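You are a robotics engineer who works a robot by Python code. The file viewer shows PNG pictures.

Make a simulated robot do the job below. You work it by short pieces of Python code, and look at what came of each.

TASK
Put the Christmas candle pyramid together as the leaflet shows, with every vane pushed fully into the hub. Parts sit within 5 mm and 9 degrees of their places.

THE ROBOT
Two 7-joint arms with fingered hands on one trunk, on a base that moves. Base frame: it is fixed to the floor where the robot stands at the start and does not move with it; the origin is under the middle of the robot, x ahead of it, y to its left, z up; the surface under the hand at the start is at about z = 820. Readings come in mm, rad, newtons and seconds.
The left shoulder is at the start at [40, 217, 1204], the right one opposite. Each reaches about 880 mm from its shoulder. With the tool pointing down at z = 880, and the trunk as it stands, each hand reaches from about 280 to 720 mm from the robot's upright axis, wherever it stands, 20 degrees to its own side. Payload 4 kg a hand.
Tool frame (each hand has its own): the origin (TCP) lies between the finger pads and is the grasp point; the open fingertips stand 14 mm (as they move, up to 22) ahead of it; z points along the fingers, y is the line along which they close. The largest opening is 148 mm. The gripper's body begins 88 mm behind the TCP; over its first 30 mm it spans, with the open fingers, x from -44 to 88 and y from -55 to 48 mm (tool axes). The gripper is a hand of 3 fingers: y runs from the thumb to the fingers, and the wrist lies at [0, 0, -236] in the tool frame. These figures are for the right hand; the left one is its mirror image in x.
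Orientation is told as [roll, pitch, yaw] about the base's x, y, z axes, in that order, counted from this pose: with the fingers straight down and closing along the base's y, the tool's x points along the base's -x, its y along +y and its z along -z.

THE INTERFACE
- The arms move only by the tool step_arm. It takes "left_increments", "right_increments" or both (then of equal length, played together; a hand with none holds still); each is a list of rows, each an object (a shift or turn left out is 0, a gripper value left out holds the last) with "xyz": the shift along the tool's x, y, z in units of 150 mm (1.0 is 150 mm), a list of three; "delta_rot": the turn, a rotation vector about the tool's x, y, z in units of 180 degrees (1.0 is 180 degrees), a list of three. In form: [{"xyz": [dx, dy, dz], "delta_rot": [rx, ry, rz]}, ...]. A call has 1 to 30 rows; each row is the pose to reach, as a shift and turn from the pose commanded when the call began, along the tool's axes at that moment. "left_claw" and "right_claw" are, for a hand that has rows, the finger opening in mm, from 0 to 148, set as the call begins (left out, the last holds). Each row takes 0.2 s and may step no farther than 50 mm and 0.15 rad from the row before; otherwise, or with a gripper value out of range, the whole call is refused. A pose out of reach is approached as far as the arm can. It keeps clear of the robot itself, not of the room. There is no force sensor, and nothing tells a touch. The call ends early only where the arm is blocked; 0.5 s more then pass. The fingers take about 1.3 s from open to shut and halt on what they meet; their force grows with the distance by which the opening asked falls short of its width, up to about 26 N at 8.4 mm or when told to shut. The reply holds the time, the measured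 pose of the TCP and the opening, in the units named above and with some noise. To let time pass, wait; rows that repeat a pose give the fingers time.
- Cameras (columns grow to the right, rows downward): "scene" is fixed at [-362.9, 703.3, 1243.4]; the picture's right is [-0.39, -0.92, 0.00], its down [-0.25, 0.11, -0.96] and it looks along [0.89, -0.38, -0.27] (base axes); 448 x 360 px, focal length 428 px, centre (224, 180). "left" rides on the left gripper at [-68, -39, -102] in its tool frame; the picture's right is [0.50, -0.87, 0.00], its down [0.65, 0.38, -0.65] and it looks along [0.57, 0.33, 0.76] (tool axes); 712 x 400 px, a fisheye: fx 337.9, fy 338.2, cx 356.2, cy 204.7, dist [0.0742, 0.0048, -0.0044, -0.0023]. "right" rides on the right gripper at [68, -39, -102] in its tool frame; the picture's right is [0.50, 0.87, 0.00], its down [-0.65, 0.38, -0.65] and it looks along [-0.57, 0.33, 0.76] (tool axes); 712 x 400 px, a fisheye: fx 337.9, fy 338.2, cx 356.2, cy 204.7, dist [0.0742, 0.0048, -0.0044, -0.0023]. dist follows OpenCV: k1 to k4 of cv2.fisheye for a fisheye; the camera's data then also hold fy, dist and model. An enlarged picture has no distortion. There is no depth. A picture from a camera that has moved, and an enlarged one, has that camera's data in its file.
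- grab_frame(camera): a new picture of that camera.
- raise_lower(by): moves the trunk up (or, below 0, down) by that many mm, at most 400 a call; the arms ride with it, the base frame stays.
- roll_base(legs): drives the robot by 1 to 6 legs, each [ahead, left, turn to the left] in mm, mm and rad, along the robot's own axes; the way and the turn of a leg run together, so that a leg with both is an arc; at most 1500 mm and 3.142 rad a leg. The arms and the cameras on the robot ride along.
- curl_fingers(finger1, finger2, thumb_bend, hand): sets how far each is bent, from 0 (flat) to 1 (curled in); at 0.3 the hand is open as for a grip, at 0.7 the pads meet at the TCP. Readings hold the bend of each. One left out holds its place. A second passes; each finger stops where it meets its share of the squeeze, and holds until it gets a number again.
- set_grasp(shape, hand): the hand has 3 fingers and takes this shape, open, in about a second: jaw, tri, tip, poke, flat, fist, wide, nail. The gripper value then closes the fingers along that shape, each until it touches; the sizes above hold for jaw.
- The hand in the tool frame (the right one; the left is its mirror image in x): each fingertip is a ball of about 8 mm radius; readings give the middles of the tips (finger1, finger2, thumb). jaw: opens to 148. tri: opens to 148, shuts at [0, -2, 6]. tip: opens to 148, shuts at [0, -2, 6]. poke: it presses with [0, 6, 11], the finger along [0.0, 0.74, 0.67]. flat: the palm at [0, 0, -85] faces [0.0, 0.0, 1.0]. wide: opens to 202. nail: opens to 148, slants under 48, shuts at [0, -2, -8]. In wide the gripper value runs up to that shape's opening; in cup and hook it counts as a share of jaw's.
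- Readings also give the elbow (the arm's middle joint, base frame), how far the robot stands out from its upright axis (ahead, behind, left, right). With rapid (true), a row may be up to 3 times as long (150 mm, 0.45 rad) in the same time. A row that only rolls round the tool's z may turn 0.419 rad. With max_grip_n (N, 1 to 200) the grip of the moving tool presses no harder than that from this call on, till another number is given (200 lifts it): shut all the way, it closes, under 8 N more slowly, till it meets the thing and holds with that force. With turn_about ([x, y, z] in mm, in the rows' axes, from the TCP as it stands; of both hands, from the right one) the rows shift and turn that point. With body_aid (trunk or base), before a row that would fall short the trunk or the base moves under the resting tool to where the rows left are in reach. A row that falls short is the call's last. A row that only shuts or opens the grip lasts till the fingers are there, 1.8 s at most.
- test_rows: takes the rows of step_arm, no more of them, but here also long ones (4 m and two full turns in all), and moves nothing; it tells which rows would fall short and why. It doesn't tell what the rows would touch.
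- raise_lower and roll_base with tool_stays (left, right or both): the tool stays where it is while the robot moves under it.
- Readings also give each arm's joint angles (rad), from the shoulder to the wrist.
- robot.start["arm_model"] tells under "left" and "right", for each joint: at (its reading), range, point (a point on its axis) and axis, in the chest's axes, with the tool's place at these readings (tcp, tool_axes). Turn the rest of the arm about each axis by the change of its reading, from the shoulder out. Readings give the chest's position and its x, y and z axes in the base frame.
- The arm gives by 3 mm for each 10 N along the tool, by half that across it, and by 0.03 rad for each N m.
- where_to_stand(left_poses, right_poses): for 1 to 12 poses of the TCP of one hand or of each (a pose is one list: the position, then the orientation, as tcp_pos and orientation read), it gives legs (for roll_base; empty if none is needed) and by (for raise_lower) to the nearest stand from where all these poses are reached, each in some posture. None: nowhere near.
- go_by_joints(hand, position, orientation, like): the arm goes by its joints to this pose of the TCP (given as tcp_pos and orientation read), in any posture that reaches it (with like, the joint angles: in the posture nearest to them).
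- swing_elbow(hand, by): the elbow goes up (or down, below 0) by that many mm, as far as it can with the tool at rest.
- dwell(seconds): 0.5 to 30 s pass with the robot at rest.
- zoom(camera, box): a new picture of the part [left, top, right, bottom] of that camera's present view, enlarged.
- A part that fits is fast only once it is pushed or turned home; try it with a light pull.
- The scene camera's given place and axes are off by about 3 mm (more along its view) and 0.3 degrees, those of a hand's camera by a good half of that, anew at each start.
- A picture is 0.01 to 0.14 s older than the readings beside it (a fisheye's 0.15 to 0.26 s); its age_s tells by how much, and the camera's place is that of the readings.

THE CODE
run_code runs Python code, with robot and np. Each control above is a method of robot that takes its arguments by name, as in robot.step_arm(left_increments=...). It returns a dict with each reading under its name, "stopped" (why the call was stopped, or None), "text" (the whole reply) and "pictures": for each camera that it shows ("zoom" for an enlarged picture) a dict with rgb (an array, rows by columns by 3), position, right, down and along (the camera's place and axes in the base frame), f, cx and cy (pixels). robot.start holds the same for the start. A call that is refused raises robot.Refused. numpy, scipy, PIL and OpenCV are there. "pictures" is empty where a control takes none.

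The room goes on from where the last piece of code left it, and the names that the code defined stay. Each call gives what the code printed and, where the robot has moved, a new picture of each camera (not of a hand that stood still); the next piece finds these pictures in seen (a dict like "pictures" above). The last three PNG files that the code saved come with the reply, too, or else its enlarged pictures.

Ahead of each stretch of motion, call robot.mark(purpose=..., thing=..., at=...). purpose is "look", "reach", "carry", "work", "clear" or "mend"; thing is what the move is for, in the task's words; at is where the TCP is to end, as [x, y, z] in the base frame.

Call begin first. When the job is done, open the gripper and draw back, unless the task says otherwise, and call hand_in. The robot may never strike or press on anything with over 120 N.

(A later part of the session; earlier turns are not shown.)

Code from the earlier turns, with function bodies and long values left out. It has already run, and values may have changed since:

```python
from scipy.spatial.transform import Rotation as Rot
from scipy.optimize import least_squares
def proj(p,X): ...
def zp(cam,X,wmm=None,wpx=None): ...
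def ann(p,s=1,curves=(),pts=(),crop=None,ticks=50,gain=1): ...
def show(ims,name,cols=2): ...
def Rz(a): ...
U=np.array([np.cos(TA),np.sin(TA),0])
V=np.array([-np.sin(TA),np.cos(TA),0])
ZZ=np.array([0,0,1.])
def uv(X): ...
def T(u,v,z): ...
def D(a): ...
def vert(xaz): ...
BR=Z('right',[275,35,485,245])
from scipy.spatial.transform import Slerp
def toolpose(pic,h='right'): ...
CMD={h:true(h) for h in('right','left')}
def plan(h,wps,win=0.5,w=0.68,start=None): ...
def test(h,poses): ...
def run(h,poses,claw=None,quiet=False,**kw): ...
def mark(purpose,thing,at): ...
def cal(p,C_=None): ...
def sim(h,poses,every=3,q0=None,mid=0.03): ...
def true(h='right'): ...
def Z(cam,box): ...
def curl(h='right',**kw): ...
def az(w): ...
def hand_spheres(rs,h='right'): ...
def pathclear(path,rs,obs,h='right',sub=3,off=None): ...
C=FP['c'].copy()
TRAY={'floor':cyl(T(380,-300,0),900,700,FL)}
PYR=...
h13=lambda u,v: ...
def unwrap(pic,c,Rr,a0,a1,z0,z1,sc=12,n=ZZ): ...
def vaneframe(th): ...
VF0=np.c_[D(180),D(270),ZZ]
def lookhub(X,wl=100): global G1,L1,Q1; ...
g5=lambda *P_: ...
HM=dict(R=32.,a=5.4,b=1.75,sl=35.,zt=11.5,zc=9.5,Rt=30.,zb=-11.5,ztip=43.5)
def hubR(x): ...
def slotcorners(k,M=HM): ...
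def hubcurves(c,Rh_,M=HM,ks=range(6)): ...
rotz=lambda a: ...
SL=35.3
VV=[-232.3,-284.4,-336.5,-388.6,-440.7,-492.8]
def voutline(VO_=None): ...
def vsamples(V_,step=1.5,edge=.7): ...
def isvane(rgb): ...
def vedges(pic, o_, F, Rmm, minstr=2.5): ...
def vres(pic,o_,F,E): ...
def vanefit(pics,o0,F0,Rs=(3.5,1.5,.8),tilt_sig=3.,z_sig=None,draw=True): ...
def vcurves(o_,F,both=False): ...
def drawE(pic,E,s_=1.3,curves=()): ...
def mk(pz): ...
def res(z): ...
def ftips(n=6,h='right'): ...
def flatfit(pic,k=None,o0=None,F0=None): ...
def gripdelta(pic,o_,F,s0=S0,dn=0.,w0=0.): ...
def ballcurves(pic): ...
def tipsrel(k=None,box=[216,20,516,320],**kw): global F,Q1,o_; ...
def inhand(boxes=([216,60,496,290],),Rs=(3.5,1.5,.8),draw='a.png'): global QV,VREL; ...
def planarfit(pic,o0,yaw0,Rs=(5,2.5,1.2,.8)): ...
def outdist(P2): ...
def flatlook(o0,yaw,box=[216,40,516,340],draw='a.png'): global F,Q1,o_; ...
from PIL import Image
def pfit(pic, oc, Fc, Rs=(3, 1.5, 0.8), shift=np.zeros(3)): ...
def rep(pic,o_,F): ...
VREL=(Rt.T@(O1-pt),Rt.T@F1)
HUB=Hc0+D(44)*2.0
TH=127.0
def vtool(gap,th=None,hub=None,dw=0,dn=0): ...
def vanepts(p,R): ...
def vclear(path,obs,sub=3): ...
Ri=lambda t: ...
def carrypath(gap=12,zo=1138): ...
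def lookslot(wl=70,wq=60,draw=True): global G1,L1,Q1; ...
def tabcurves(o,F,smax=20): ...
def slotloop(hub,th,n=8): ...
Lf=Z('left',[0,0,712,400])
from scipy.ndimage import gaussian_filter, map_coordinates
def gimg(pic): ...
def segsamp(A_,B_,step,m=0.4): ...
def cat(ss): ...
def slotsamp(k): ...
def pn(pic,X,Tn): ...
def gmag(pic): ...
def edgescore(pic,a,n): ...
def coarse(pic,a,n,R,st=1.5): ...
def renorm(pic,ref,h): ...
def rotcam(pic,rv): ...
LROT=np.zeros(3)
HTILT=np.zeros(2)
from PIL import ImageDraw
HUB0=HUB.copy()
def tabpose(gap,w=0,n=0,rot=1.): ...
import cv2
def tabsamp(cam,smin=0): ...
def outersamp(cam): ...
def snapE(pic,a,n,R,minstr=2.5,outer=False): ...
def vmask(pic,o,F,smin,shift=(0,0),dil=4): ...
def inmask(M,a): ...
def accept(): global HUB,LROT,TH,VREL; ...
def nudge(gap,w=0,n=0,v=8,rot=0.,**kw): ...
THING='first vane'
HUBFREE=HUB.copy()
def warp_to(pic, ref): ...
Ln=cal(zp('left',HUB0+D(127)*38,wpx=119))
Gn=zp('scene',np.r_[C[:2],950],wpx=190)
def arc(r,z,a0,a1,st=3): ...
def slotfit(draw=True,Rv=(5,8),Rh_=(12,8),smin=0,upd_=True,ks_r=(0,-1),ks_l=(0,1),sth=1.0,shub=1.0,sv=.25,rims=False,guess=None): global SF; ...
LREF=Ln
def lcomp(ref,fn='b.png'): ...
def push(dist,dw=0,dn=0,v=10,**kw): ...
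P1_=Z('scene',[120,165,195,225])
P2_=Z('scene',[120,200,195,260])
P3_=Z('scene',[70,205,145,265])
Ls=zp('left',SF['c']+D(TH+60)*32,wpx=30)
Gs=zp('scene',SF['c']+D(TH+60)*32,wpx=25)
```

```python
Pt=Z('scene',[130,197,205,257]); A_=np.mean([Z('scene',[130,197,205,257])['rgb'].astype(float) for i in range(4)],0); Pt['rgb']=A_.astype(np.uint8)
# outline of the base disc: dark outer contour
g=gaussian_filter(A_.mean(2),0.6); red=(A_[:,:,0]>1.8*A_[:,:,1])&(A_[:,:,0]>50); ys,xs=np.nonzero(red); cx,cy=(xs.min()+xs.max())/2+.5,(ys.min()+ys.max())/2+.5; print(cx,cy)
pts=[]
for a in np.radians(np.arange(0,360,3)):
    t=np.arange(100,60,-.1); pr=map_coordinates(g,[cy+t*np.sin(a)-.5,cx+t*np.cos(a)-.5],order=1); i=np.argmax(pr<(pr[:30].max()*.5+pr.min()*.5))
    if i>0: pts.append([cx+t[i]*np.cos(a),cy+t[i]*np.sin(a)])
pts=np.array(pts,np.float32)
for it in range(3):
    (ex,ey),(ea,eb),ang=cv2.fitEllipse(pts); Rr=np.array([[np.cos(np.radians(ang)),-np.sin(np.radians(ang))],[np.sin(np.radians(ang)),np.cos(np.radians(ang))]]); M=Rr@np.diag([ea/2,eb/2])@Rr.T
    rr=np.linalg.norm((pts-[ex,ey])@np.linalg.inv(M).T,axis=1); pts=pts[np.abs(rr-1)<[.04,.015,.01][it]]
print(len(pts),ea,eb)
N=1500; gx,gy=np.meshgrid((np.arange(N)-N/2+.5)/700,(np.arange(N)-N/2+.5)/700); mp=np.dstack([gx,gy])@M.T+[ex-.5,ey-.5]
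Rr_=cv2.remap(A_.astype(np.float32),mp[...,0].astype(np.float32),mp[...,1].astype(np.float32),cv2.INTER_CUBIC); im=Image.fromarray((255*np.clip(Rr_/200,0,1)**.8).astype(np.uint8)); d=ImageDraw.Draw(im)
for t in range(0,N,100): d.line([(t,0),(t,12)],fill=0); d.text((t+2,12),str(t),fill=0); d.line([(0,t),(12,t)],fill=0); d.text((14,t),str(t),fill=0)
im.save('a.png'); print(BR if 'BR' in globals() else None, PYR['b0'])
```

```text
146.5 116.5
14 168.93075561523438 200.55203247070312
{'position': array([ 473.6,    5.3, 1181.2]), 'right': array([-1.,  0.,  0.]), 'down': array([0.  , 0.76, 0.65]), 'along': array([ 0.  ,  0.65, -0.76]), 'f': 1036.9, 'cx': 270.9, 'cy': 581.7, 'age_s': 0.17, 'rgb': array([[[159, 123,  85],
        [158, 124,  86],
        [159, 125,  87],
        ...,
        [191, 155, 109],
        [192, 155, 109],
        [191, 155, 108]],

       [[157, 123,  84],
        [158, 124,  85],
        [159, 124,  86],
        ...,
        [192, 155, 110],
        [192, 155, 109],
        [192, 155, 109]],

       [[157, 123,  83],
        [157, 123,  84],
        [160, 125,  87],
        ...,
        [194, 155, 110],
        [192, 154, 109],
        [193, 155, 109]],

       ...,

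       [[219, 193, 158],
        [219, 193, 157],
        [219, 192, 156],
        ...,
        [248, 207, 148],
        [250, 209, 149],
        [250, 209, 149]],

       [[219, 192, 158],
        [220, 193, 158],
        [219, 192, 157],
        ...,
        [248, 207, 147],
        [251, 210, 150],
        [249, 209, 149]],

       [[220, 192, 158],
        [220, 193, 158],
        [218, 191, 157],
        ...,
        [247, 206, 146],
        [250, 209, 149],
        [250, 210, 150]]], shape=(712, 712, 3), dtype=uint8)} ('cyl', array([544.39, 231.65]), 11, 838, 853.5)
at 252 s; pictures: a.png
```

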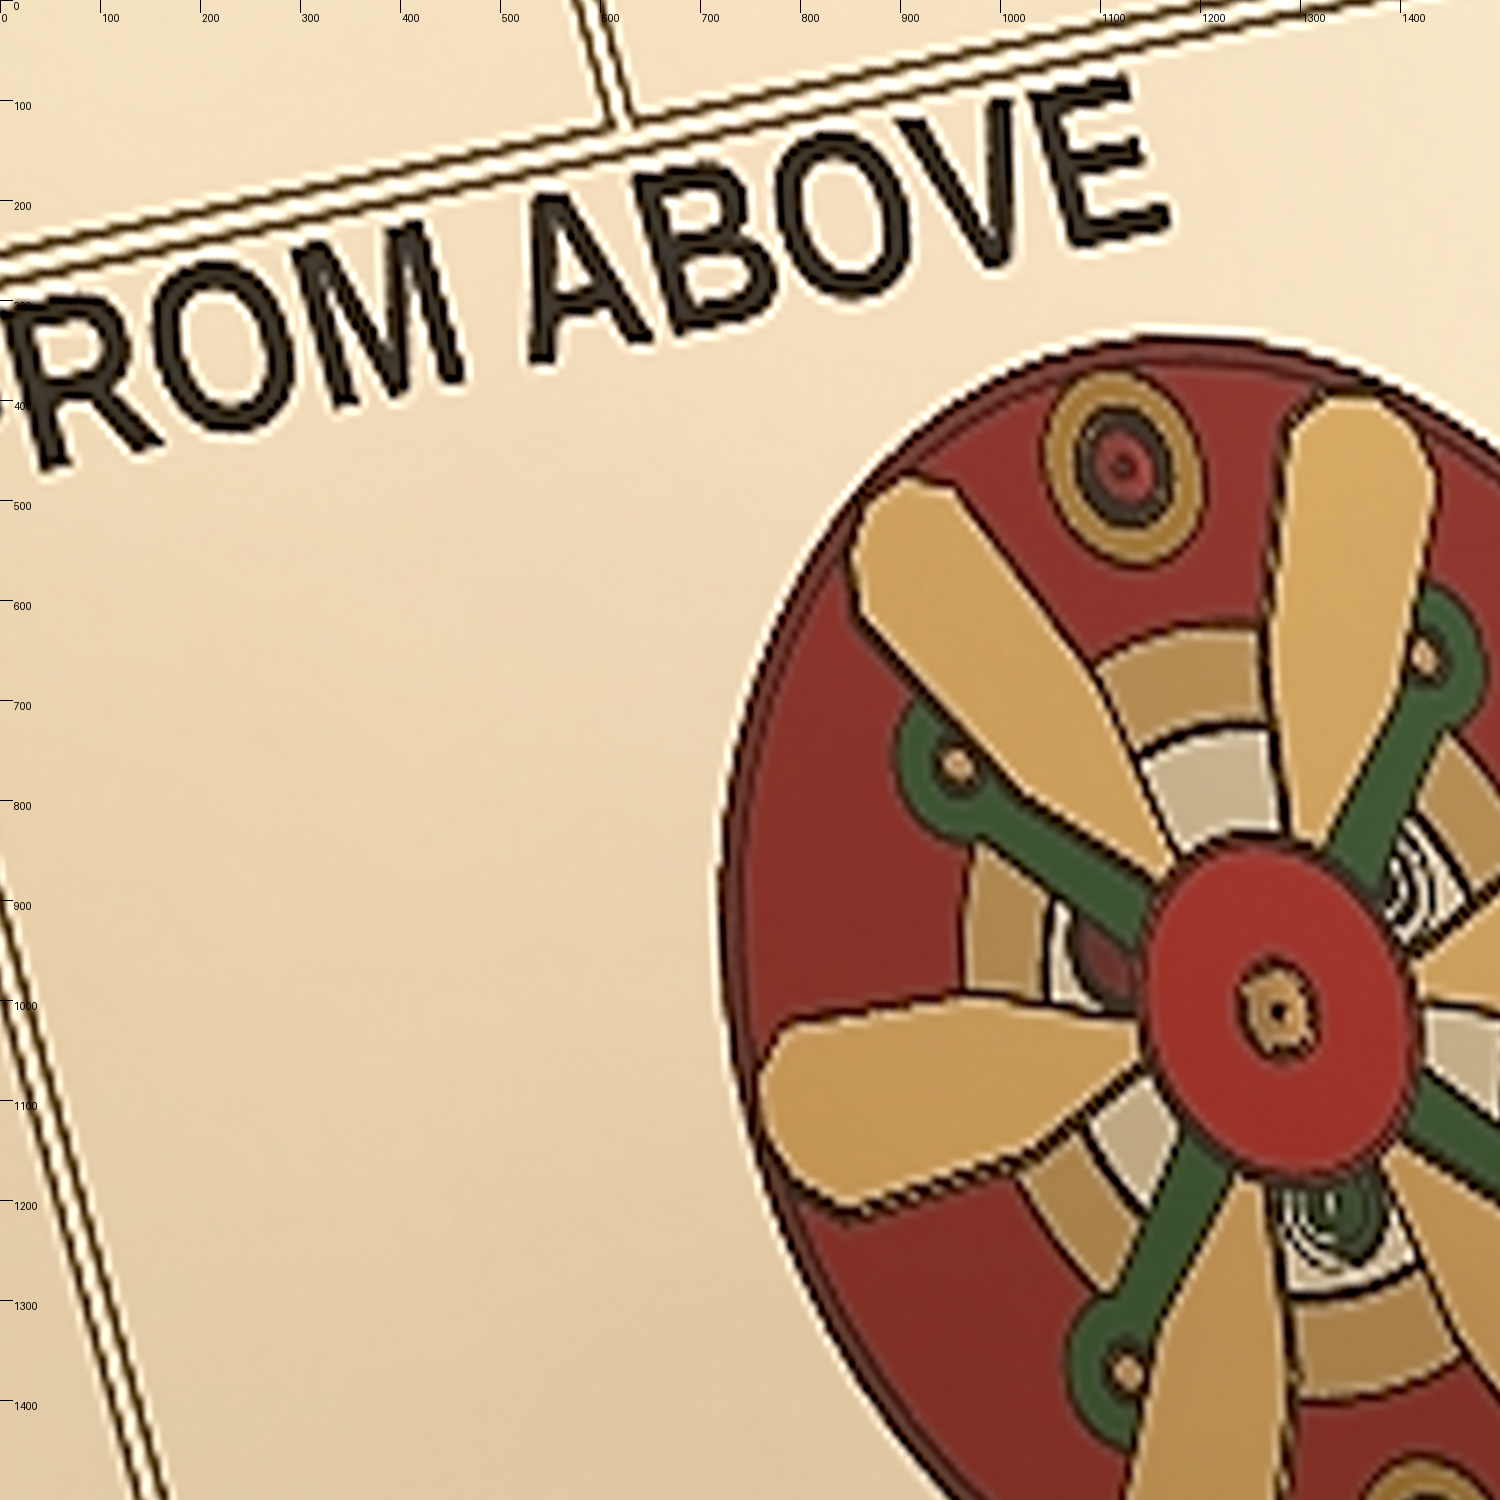

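```python
Lf2=Z('left',[0,0,712,400])
def patchshift(ref,new,X,h=10):
    w_=warp_to(new,ref); u,v=proj(ref,X)[0].astype(int); a=ref['rgb'][v-h:v+h,u-h:u+h].mean(2).astype(np.float32); b=w_[v-h-3:v+h+3,u-h-3:u+h+3].mean(2).astype(np.float32)
    Wm=np.array([[1,0,3],[0,1,3]],np.float32)
    try: cc,Wm=cv2.findTransformECC(a,b,Wm,cv2.MOTION_TRANSLATION,(3,60,1e-5),None,1)
    except Exception: return None
    return ((Wm[:,2]-3)*np.linalg.norm(X-ref['position'])/ref['f']).round(2),round(cc,3)
print(Lf['f'],Lf['rgb'].shape)
for nm,X_ in [('b1',T(188.7,197.1,846)),('b2',T(81.3,105.1,846)),('b3',T(173.6,-2.1,846)),('cand0',T(232,-138.6,880)),('cand1',T(232,-185.5,880)),('post130',np.r_[C[:2],955]+78*D(130.7)),('post220',np.r_[C[:2],955]+78*D(220.7)),('sock130',np.r_[C[:2],848]+78*D(130.7)),('sock220',np.r_[C[:2],848]+78*D(220.7)),('tree',np.r_[C[:2],890]+35*D(82))]:
    print(nm,patchshift(cal(Lf),cal(Lf2),X_,8))
Gn2=zp('scene',np.r_[C[:2],950],wpx=190)
for nm,X_ in [('b1',T(188.7,197.1,846)),('b2',T(81.3,105.1,846)),('rim127',np.r_[C[:2],826]+122*D(127)),('sock130',np.r_[C[:2],848]+78*D(130.7)),('post130',np.r_[C[:2],955]+78*D(130.7)),('post40',np.r_[C[:2],955]+78*D(40.7))]:
    print('scene',nm,patchshift(cal(Gn),cal(Gn2),X_,14))
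```

```text
199.4 (712, 712, 3)
b1 (array([ 0.22, -0.03]), 0.984)
b2 (array([ 0.1 , -0.28]), 0.975)
b3 (array([0.28, 0.04]), 0.92)
cand0 (array([ 0.15, -0.08]), 0.995)
cand1 (array([ 0.36, -0.23]), 0.996)
post130 (array([-1.91,  0.77]), 0.98)
post220 (array([-2.19,  0.72]), 0.935)
sock130 (array([ 0.21, -0.03]), 0.995)
sock220 (array([ 0.24, -0.11]), 0.986)
tree (array([-0.81,  0.6 ]), 0.989)
scene b1 (array([-0.02, -0.01]), 0.999)
scene b2 (array([0.02, 0.  ]), 0.999)
scene rim127 (array([-0.03, -0.04]), 0.998)
scene sock130 (array([-0.03,  0.1 ]), 0.984)
scene post130 (array([ 0.41, -0.45]), 0.897)
scene post40 (array([ 0.43, -0.57]), 0.939)
at 252 s; pictures: 744_zoom.png, 745_zoom.png
```

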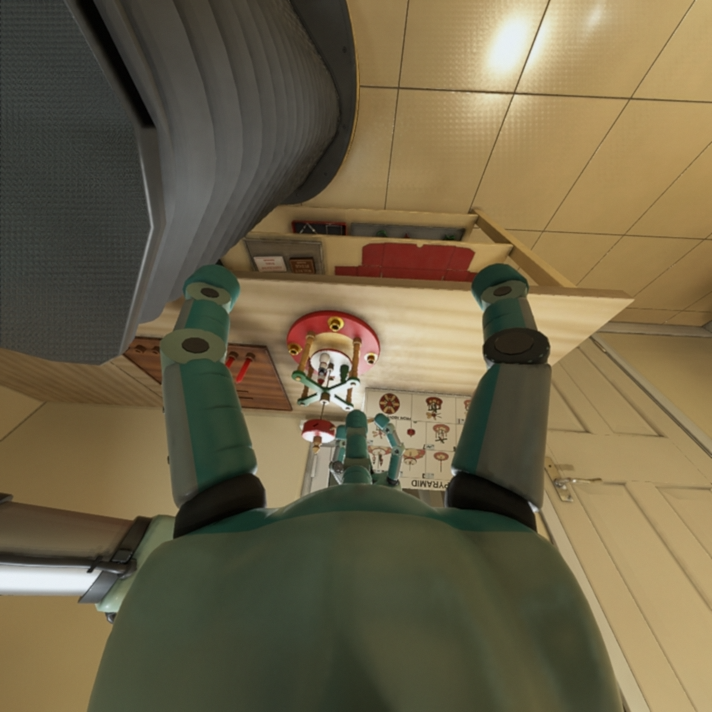

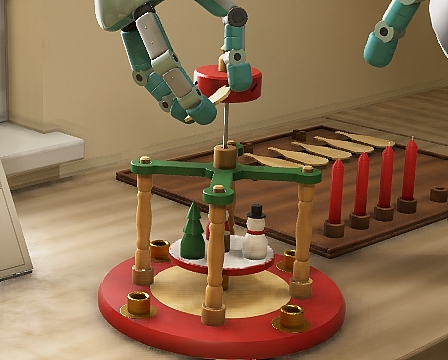

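```python
accept(); LREF=cal(zp('left',HUB0+D(127)*38,wpx=119))
LB0=cal(zp('left',np.r_[C[:2],880],wpx=125))
def basecheck(ref=None):
    ref=ref or LB0; new=cal(zp('left',np.r_[C[:2],880],wpx=125)); out={}
    for nm,X_ in [('b1',T(188.7,197.1,846)),('b2',T(81.3,105.1,846)),('b3',T(173.6,-2.1,846)),('post130',np.r_[C[:2],955]+78*D(130.7)),('post220',np.r_[C[:2],955]+78*D(220.7)),('sock130',np.r_[C[:2],848]+78*D(130.7))]:
        r=patchshift(ref,new,X_,30); out[nm]=None if r is None else r[0].tolist()
    print({k:np.round(v,2).tolist() if v else v for k,v in out.items()})
push(2.5,0,.3,v=7,guess=-D(TH)*1.2,Rh_=(22,10)); lcomp(LREF); basecheck()
```

```text
t=253.1 right uv=[137.22 162.71] z=1053.7 err=[-1.84 -1.21  0.84] rot=[0.12 0.17 0.18] w=46.9 bend=[0.5, 0.55, 0.62] q=[1.684, 0.082, -1.632, 0.754, -2.14, 2.707, 2.431] elbow=[179. -35.],1234.4 chest=1195.4 stopped=None
n/med [(33, 0.3), (25, 0.53), (47, 0.71), (4, 2.24), (59, 0.17), (123, 0.27)]
x [ 1.17  0.46 -0.73  0.13  0.18 -0.01 -0.01 -0.08 -0.02 -0.15 -0.26  0.09  0.01  0.07  0.16]
TAB gap -11.68 w -0.01 n -0.30 rot(roll,pitch,yaw) [-0.61 -0.67 -0.17] hub uv [188.29  90.33] z 1043.99 th 126.26
got [0.05 0.02 0.04] hub shift [-8.37 -0.17 -1.97]
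{'b1': [0.1, -0.04], 'b2': None, 'b3': None, 'post130': [-1.25, 0.52], 'post220': [-1.08, 0.64], 'sock130': [-0.08, 0.03]}
at 253 s; pictures: scene, a.png, b.png
```

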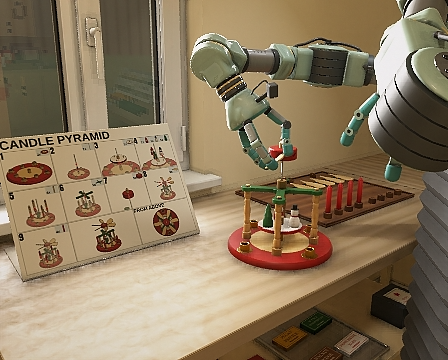

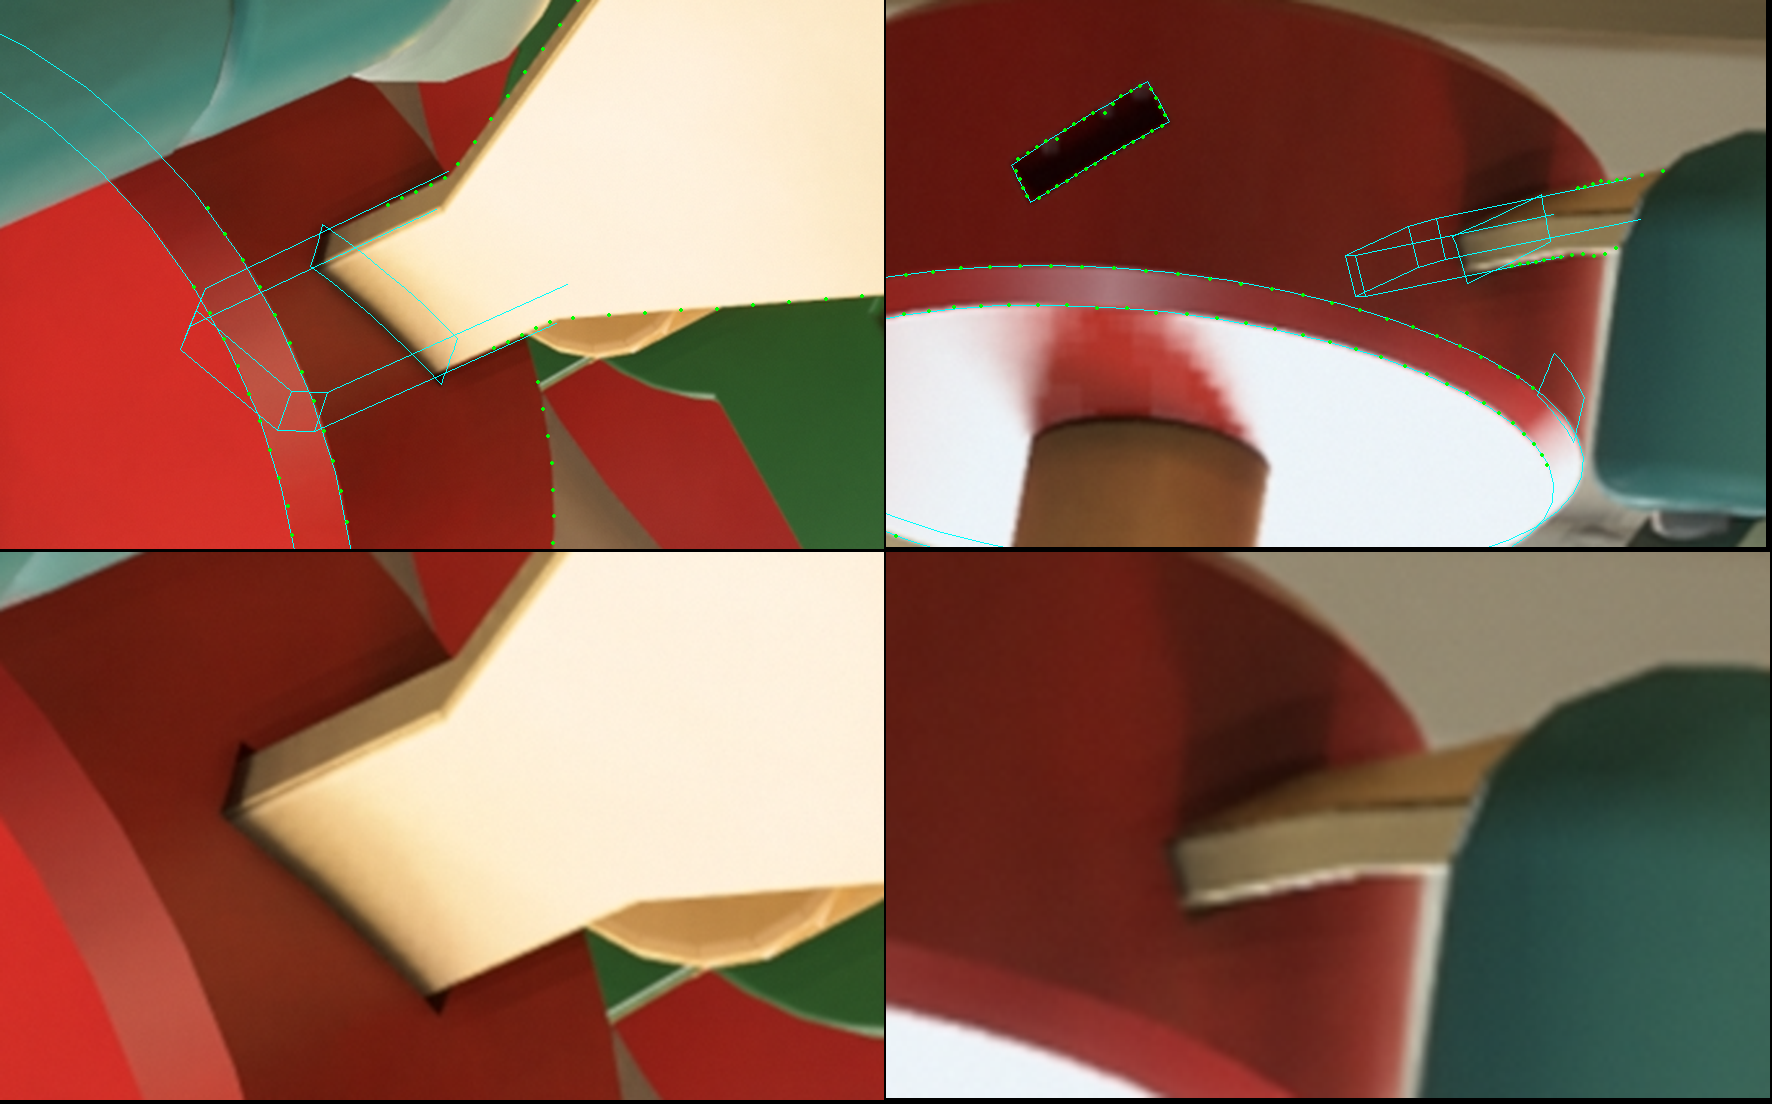

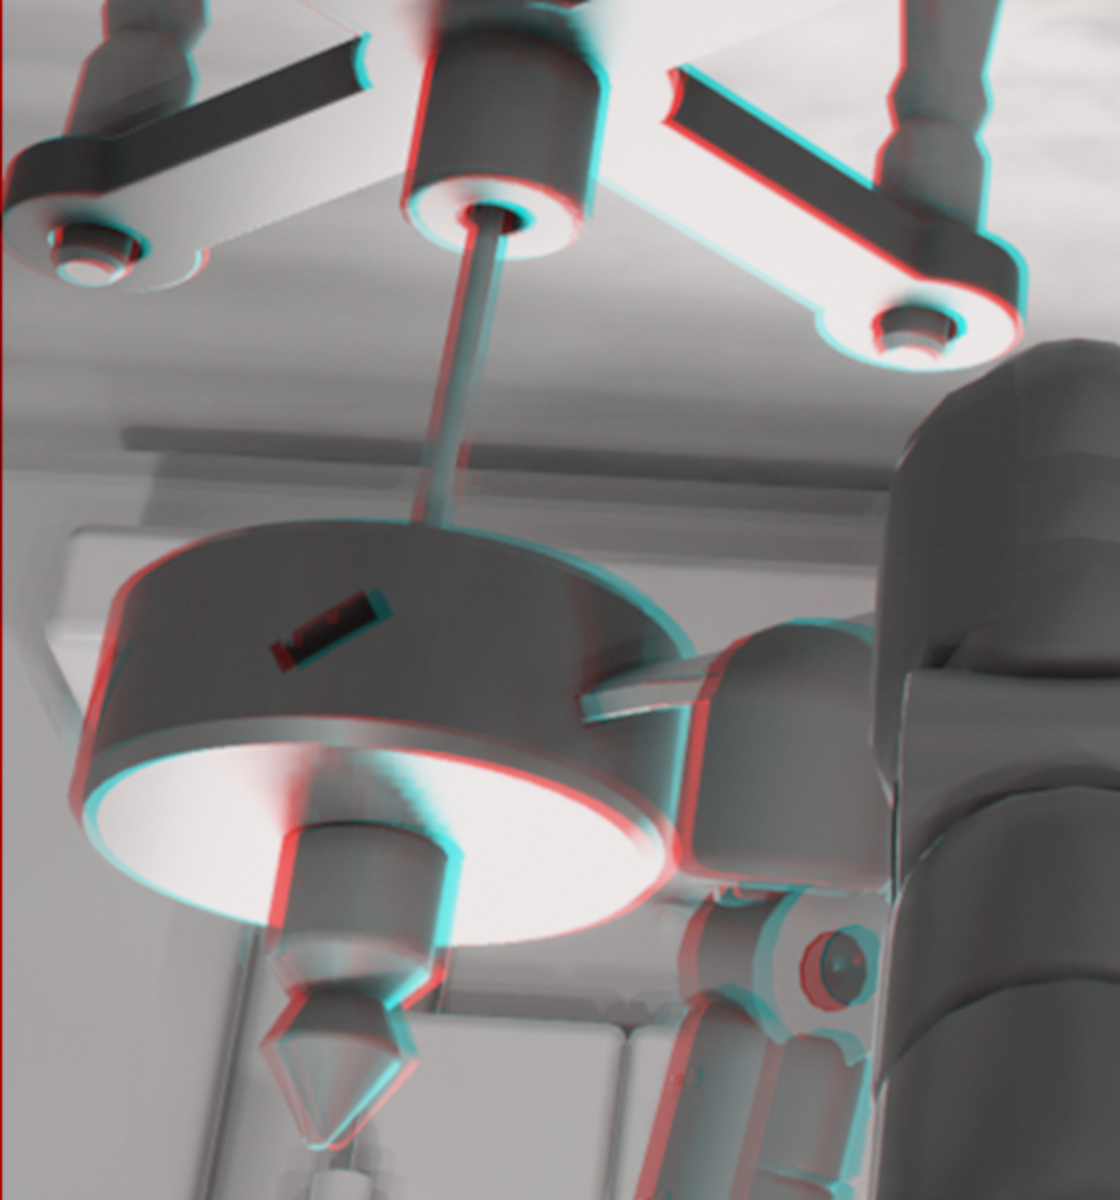

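```python
import time
accept()
HN=T(183.3,97.0,1045.3)      # neutral hub centre, right-camera frame
def swingpath(dth,back=0.,inward=1.5,w=0.5):
    p,R=CMD['right']; err=SF['pt']-p; th=az(SF['F'][:,0]); cen=HN-err
    p0=p+D(th)*back; c0=SF['c']+D(th)*back-err        # hub centre carried by the hand
    wps=[(p0,R,18)] if back else []
    for f in np.arange(1,7)/6:
        a=dth*f; cc=c0*(1-f)+(cen-D(th+a)*inward)*f; cc[2]=c0[2]
        wps.append((cc+Rz(a)@(p0-c0),Rz(a)@R,90,w))
    return plan('right',wps,win=0.4)
path=swingpath(60,back=7.0)
sim('right',path); test('right',path)
pl,Rl=CMD['left']; Sx,lab=hand_spheres(82,'left'); PLs=Sx[:,:3]@Rl.T+pl
def handgap(path,rs):
    Sr,lr=hand_spheres(rs,'right'); out=[]
    for i,(p,R) in enumerate(path):
        Pr=Sr[:,:3]@R.T+p; dd=np.linalg.norm(Pr[:,None]-PLs[None],axis=2)-Sr[:,3][:,None]-Sx[:,3][None]; a,b=np.unravel_index(dd.argmin(),dd.shape); out.append((round(float(dd.min()),1),i,str(lr[a]),str(lab[b])))
    return min(out)
print(handgap(path,[44,35,25])); print(pathclear(path,[44,35,25],PYR))
```

```text
0 [139. 164.] 1053.0 [ 1.69  0.04 -1.71  0.66 -2.1   2.71  2.36] e 0.0 elb [170. -22.] 1237.0 wr [245. 247.] 1246.0
3 [129. 164.] 1053.0 [ 1.72  0.01 -1.81  0.67 -2.02  2.69  2.3 ] e 0.0 elb [161. -15.] 1245.0 wr [227. 256.] 1246.0
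6 [113. 145.] 1053.0 [ 1.78  0.   -1.89  0.86 -1.96  2.63  2.19] e 0.0 elb [158. -17.] 1263.0 wr [180. 261.] 1246.0
9 [102. 122.] 1053.0 [ 1.84  0.02 -1.93  1.07 -1.92  2.54  2.11] e 0.0 elb [159. -23.] 1282.0 wr [135. 253.] 1246.0
12 [99. 98.] 1053.0 [ 1.9   0.04 -1.96  1.29 -1.9   2.45  2.04] e 0.0 elb [162. -33.] 1302.0 wr [ 93. 232.] 1246.0
14 [99. 90.] 1053.0 [ 1.92  0.05 -1.97  1.36 -1.89  2.4   2.03] e 0.0 elb [162. -36.] 1310.0 wr [ 80. 223.] 1246.0
15 rows: every row is in reach
right fingertips at the last pose, as now bent (base frame): [[325.0, 166.0, 1048.0], [377.0, 210.0, 1033.0], [385.0, 169.0, 1062.0]]
(59.6, 11, 'f1m', 'f2t')
[(23.1, 'hub', 'f2t', 0), (41.3, 'knob', 'thm', 0), (52.6, 'shaft', 'f2t', 0), (55.2, 'ten2', 'f2t', 6), (59.7, 'xarm130', 'f2t', 6)]
at 253 s; pictures: scene
```

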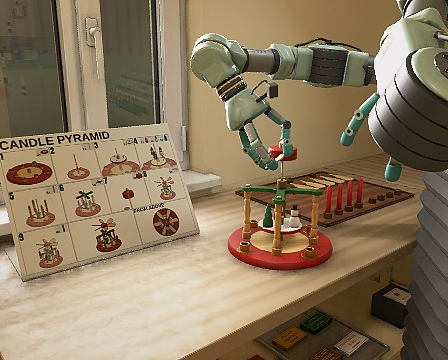

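```python
path=swingpath(62,back=7.0)
mark('work','turn the hub to the next slot',path[-1][0])
run('right',path)
Qw=Z('right',[216,40,516,340]); pt,Rt=toolpose(Qw); ov,Fv=pt+Rt@VREL[0],Rt@VREL[1]; print('vane az',az(Fv[:,0]),'tab end',uv(ov),ov[2],'implied hub',uv(ov-Fv[:,0]*20.3))
Qz=zp('right',ov+Fv[:,0]*14,wpx=119); true('left'); Ln=cal(zp('left',HUB0+D(127)*38,wpx=119)); G1=zp('scene',HN,wpx=110)
show([ann(cal(Qz),1.25,tabcurves(ov,Fv)),ann(Ln,1.25)],'a.png'); ann(cal(G1),3).save('b.png'); basecheck(); 
```

```text
t=257.2 right uv=[96.93 85.17] z=1055.2 err=[-1.89 -1.88  2.34] rot=[-0.09 -0.07 -0.35] w=46.9 bend=[0.5, 0.55, 0.62] q=[1.881, 0.079, -1.883, 1.422, -2.012, 2.494, 2.012] elbow=[173. -45.],1305.0 chest=1199.2 stopped=None
vane az 187.20164984057007 tab end [165.79  92.97] 1044.7971108919755 implied hub [185.93  95.52]
{'b1': [0.01, 0.02], 'b2': None, 'b3': None, 'post130': [1.7, -0.63], 'post220': [1.52, -0.8], 'sock130': [-0.23, 0.15]}
at 257 s; pictures: scene, right, a.png, b.png
```

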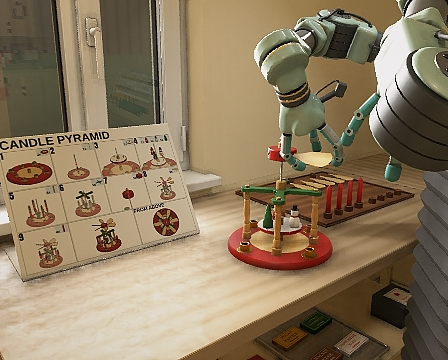

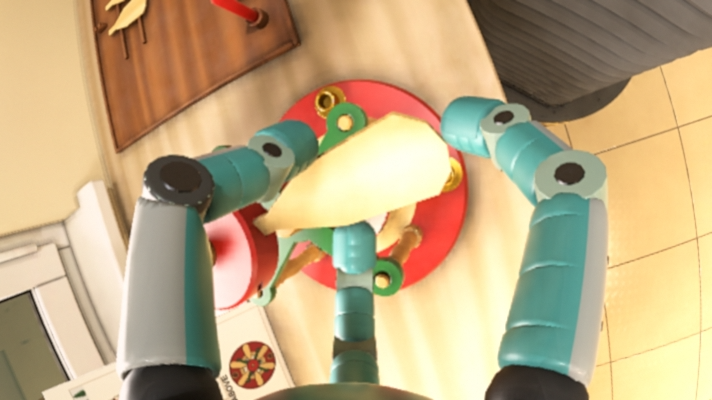

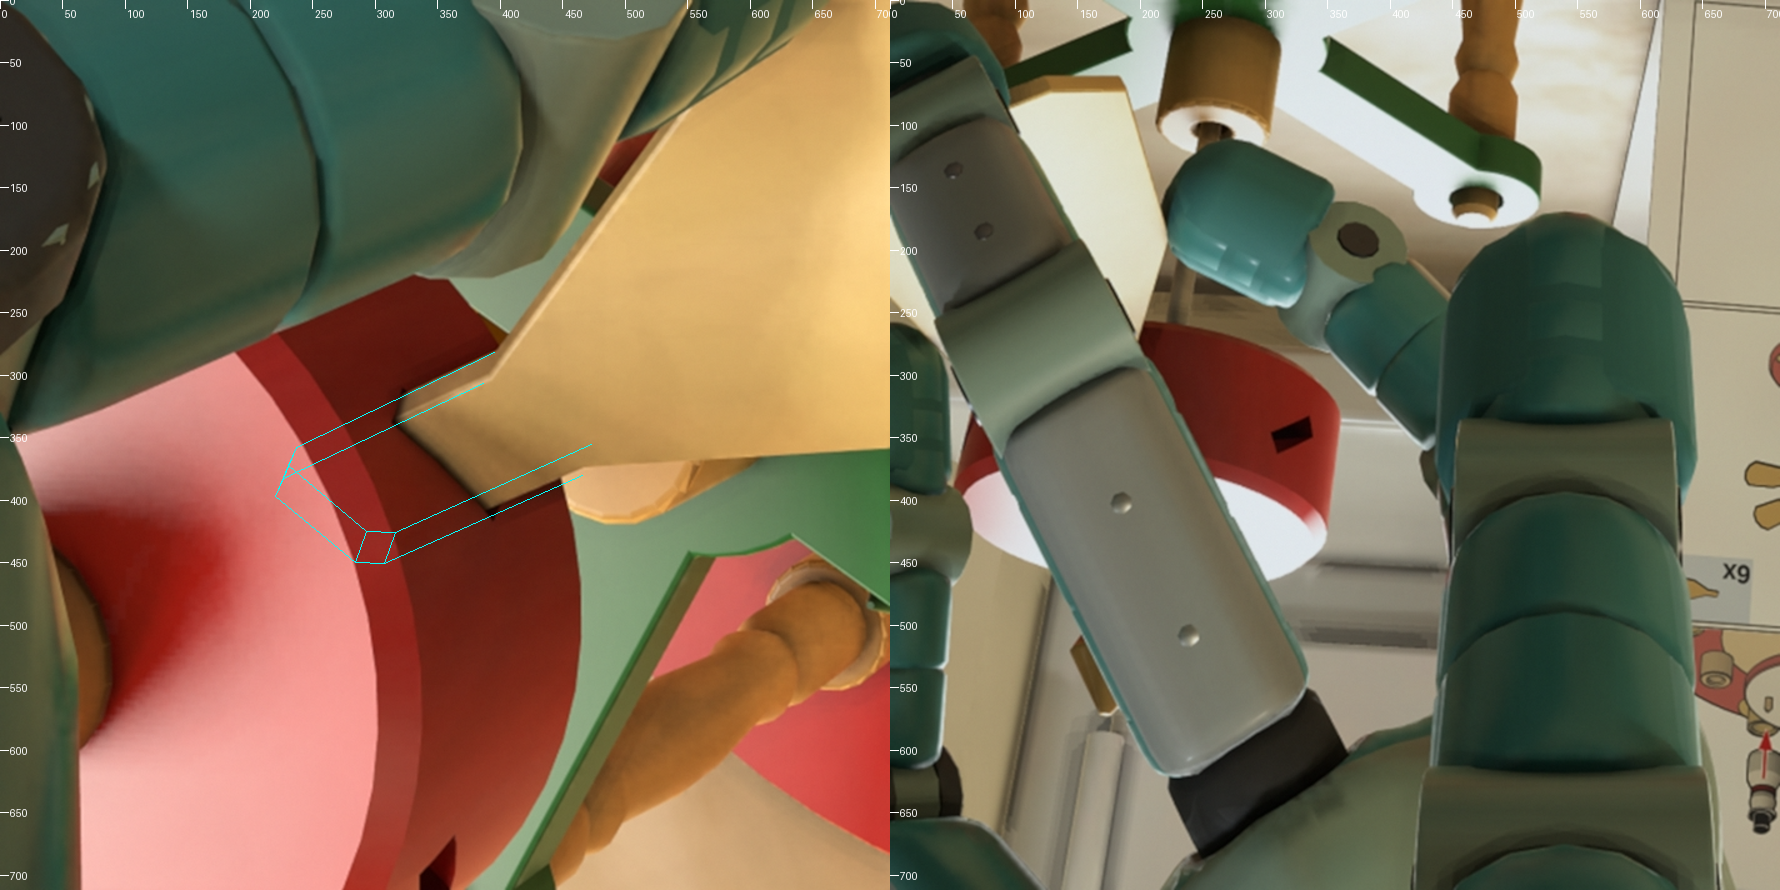

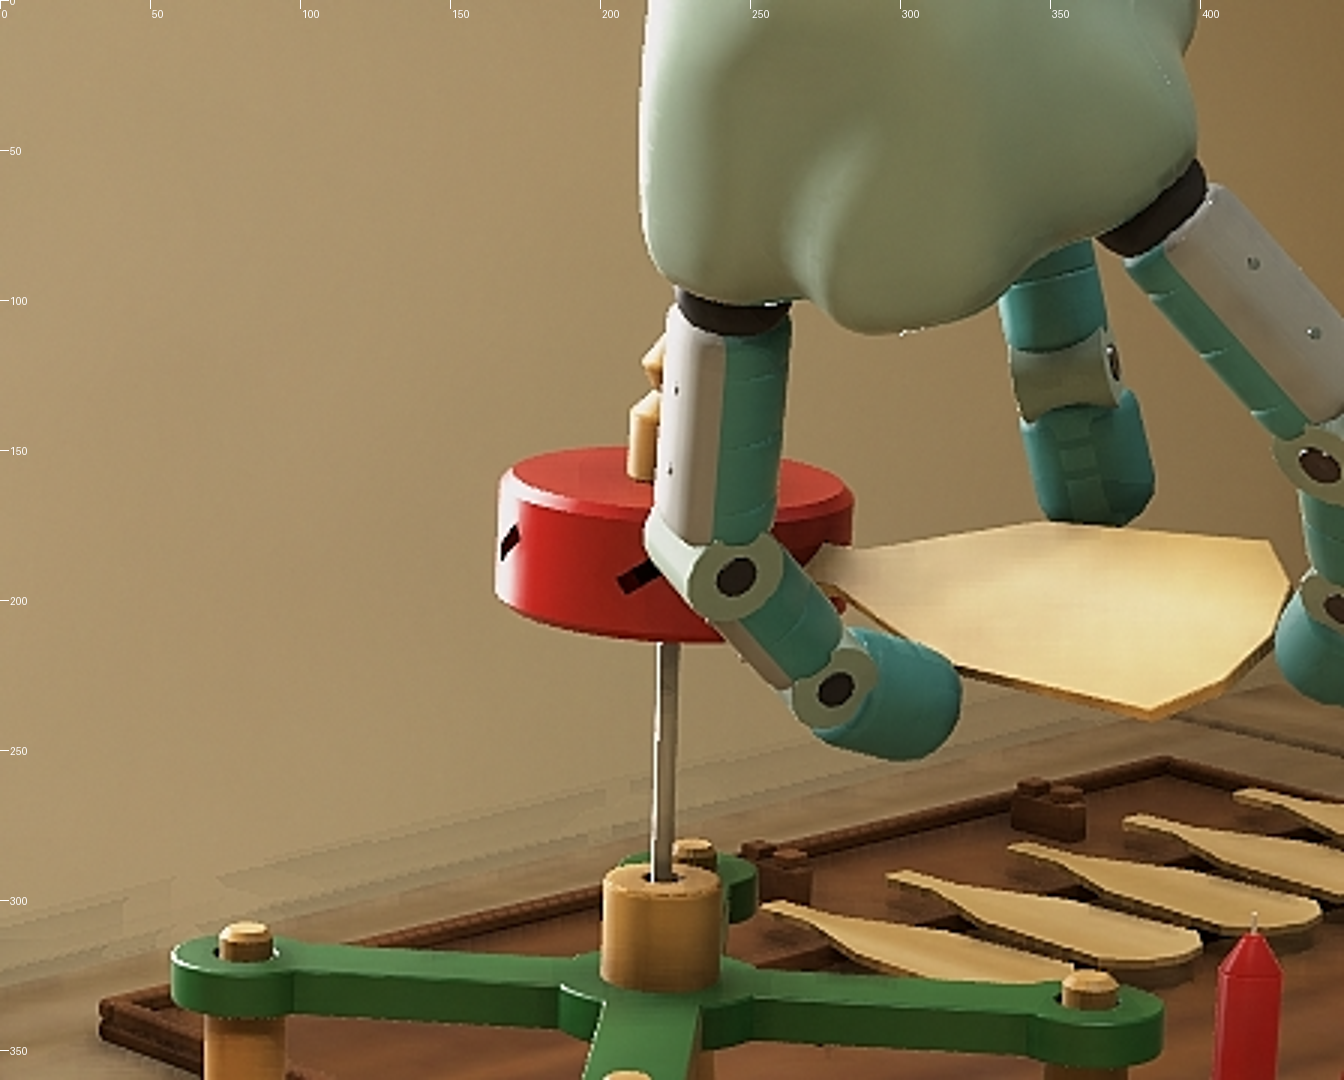

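```python
ERRT=np.array([-1.9*U[0]-1.0*V[0],-1.9*U[1]-1.0*V[1],1.3])
def vpose(k,dv=-0.85): return T(517.5,VV[k]+dv,833.4),VF0
def gpose(o,F,s0=58.5,w0=0.,n0=8.3):
    Rt=F@(VF0.T@vert(210)); return o+F@[s0,w0,n0],Rt
def addvane(name,th,hub=None,depth=11.7):
    hub=HN if hub is None else hub; F=vaneframe(th); o=hub+F[:,0]*(32-depth)
    for w_ in (-17,-8,0,8,17): PYR[f'{name}_{w_}']=('cap',o+F@[25 if abs(w_)<10 else 48,w_,0],o+F@[103-abs(w_)*.5,w_,0],4.)
def backpath(k,hov=18):
    p,R=CMD['right']; pg,Rg=gpose(*vpose(k)); pg=pg-ERRT
    s1=Slerp([0,1],Rot.from_matrix([R,Rg])); Ri=lambda t:s1(t).as_matrix()
    return plan('right',[(p-R[:,2]*22,R,70),(p-R[:,2]*40+ZZ*45,Ri(.15),170),(T(205,40,1136),Ri(.5),220),(T(330,-120,1075),Ri(.85),230),(pg+ZZ*75-U*8+V*10,Rg,230),(pg+ZZ*hov,Rg,120)],win=0.5)
path=backpath(1); sim('right',path); test('right',path)
```

```text
0 [99. 88.] 1055.0 [ 1.89  0.06 -1.92  1.38 -1.99  2.47  1.98] e 0.0 elb [165. -38.] 1305.0 wr [ 76. 221.] 1249.0
3 [ 98. 103.] 1105.0 [ 2.01  0.04 -1.94  1.31 -1.91  2.48  1.9 ] e 0.0 elb [149. -43.] 1345.0 wr [ 78. 225.] 1306.0
6 [177.  57.] 1134.0 [ 2.08  0.35 -1.9   1.49 -1.9   2.33  1.95] e 0.0 elb [ 211. -137.] 1364.0 wr [165. 139.] 1355.0
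9 [264. -35.] 1107.0 [ 2.09  0.74 -1.91  1.71 -1.96  2.17  1.94] e 0.0 elb [ 262. -267.] 1335.0 wr [257.  12.] 1338.0
12 [ 339. -132.] 1060.0 [ 2.08  1.08 -1.98  1.76 -2.04  2.04  1.77] e 0.0 elb [ 267. -382.] 1286.0 wr [ 337. -111.] 1295.0
15 [ 405. -214.] 978.0 [ 1.93  1.28 -2.    1.63 -2.07  1.83  1.58] e 0.0 elb [ 255. -441.] 1235.0 wr [ 404. -205.] 1213.0
18 [ 454. -276.] 898.0 [ 1.7   1.33 -1.97  1.38 -1.94  1.56  1.42] e 0.0 elb [ 251. -454.] 1204.0 wr [ 454. -276.] 1134.0
21 [ 461. -284.] 858.0 [ 1.56  1.31 -1.94  1.31 -1.88  1.43  1.42] e 0.0 elb [ 254. -447.] 1189.0 wr [ 461. -284.] 1094.0
22 rows: every row is in reach
right fingertips at the last pose, as now bent (base frame): [[766.0, -99.0, 853.0], [819.0, -55.0, 853.0], [827.0, -106.0, 853.0]]
at 257 s; pictures: scene
```

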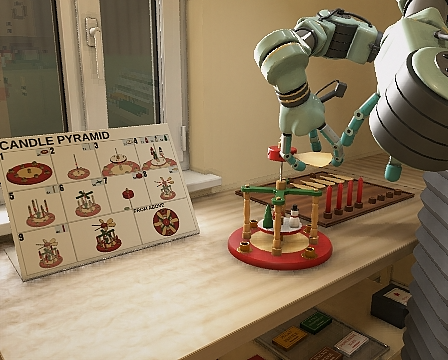

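```python
addvane('v0',187.2)
print(pathclear(path[2:],[61,42,32],{**PYR,**{k:v for k,v in TRAY.items() if 'cand' in k}}))
mark('clear','first vane',path[3][0])
curl(finger1=0.411,finger2=0.52,thumb_bend=0.578)
G1=zp('scene',HN+D(187)*50,wpx=110); ann(cal(G1),2.5).save('c.png')
mark('reach','second vane',path[-1][0])
run('right',path)
true('right'); Q1=Z('right',[216,20,516,320]); o_,F,Pc,E=pfit(Q1,*vpose(1),Rs=(5,2.5,1.2,.8)); rep(Q1,o_,F); drawE(Pc,E,1.5,vcurves(o_,F)+ballcurves(Q1)).save('a.png')
true('left'); Ln=cal(zp('left',HUB0+D(127)*38,wpx=140)); G1=zp('scene',HN+D(187)*30,wpx=110); show([ann(Ln,1.3),ann(cal(G1),2.2)],'b.png')
```

```text
[(4.1, 'v0_-17', 'f2t', 0), (9.0, 'v0_17', 'tht', 0), (11.0, 'v0_-8', 'f2t', 0), (14.9, 'v0_0', 'f1t', 0), (17.2, 'v0_8', 'tht', 0)]
[0.42, 0.52, 0.57] [[52.2, 29.8, 6.0], [-34.3, 20.5, 6.1], [-0.2, -31.6, 6.9]] None
t=264.3 right uv=[ 459.59 -284.83] z=859.8 err=[-1.13 -0.88  1.37] rot=[0.18 0.27 0.  ] w=66.0 bend=[0.41, 0.52, 0.57] q=[1.525, 1.337, -1.857, 1.36, -1.932, 1.471, 1.428] elbow=[ 253. -458.],1186.1 chest=1197.7 stopped=None
planar n 155 med 0.03 x [-0.01  0.98 -0.44  0.23]
tool in vane [58.    0.65 25.88] tips [array([118.9,   0.9,  20. ]), array([ 38.1, -35.1,  19.7]), array([42.2, 28. , 18.8])] gaps [5.0, 12.5, 4.3] r [60.9 40.9 31.6]
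at 264 s; pictures: scene, right, c.png, a.png, b.png
```

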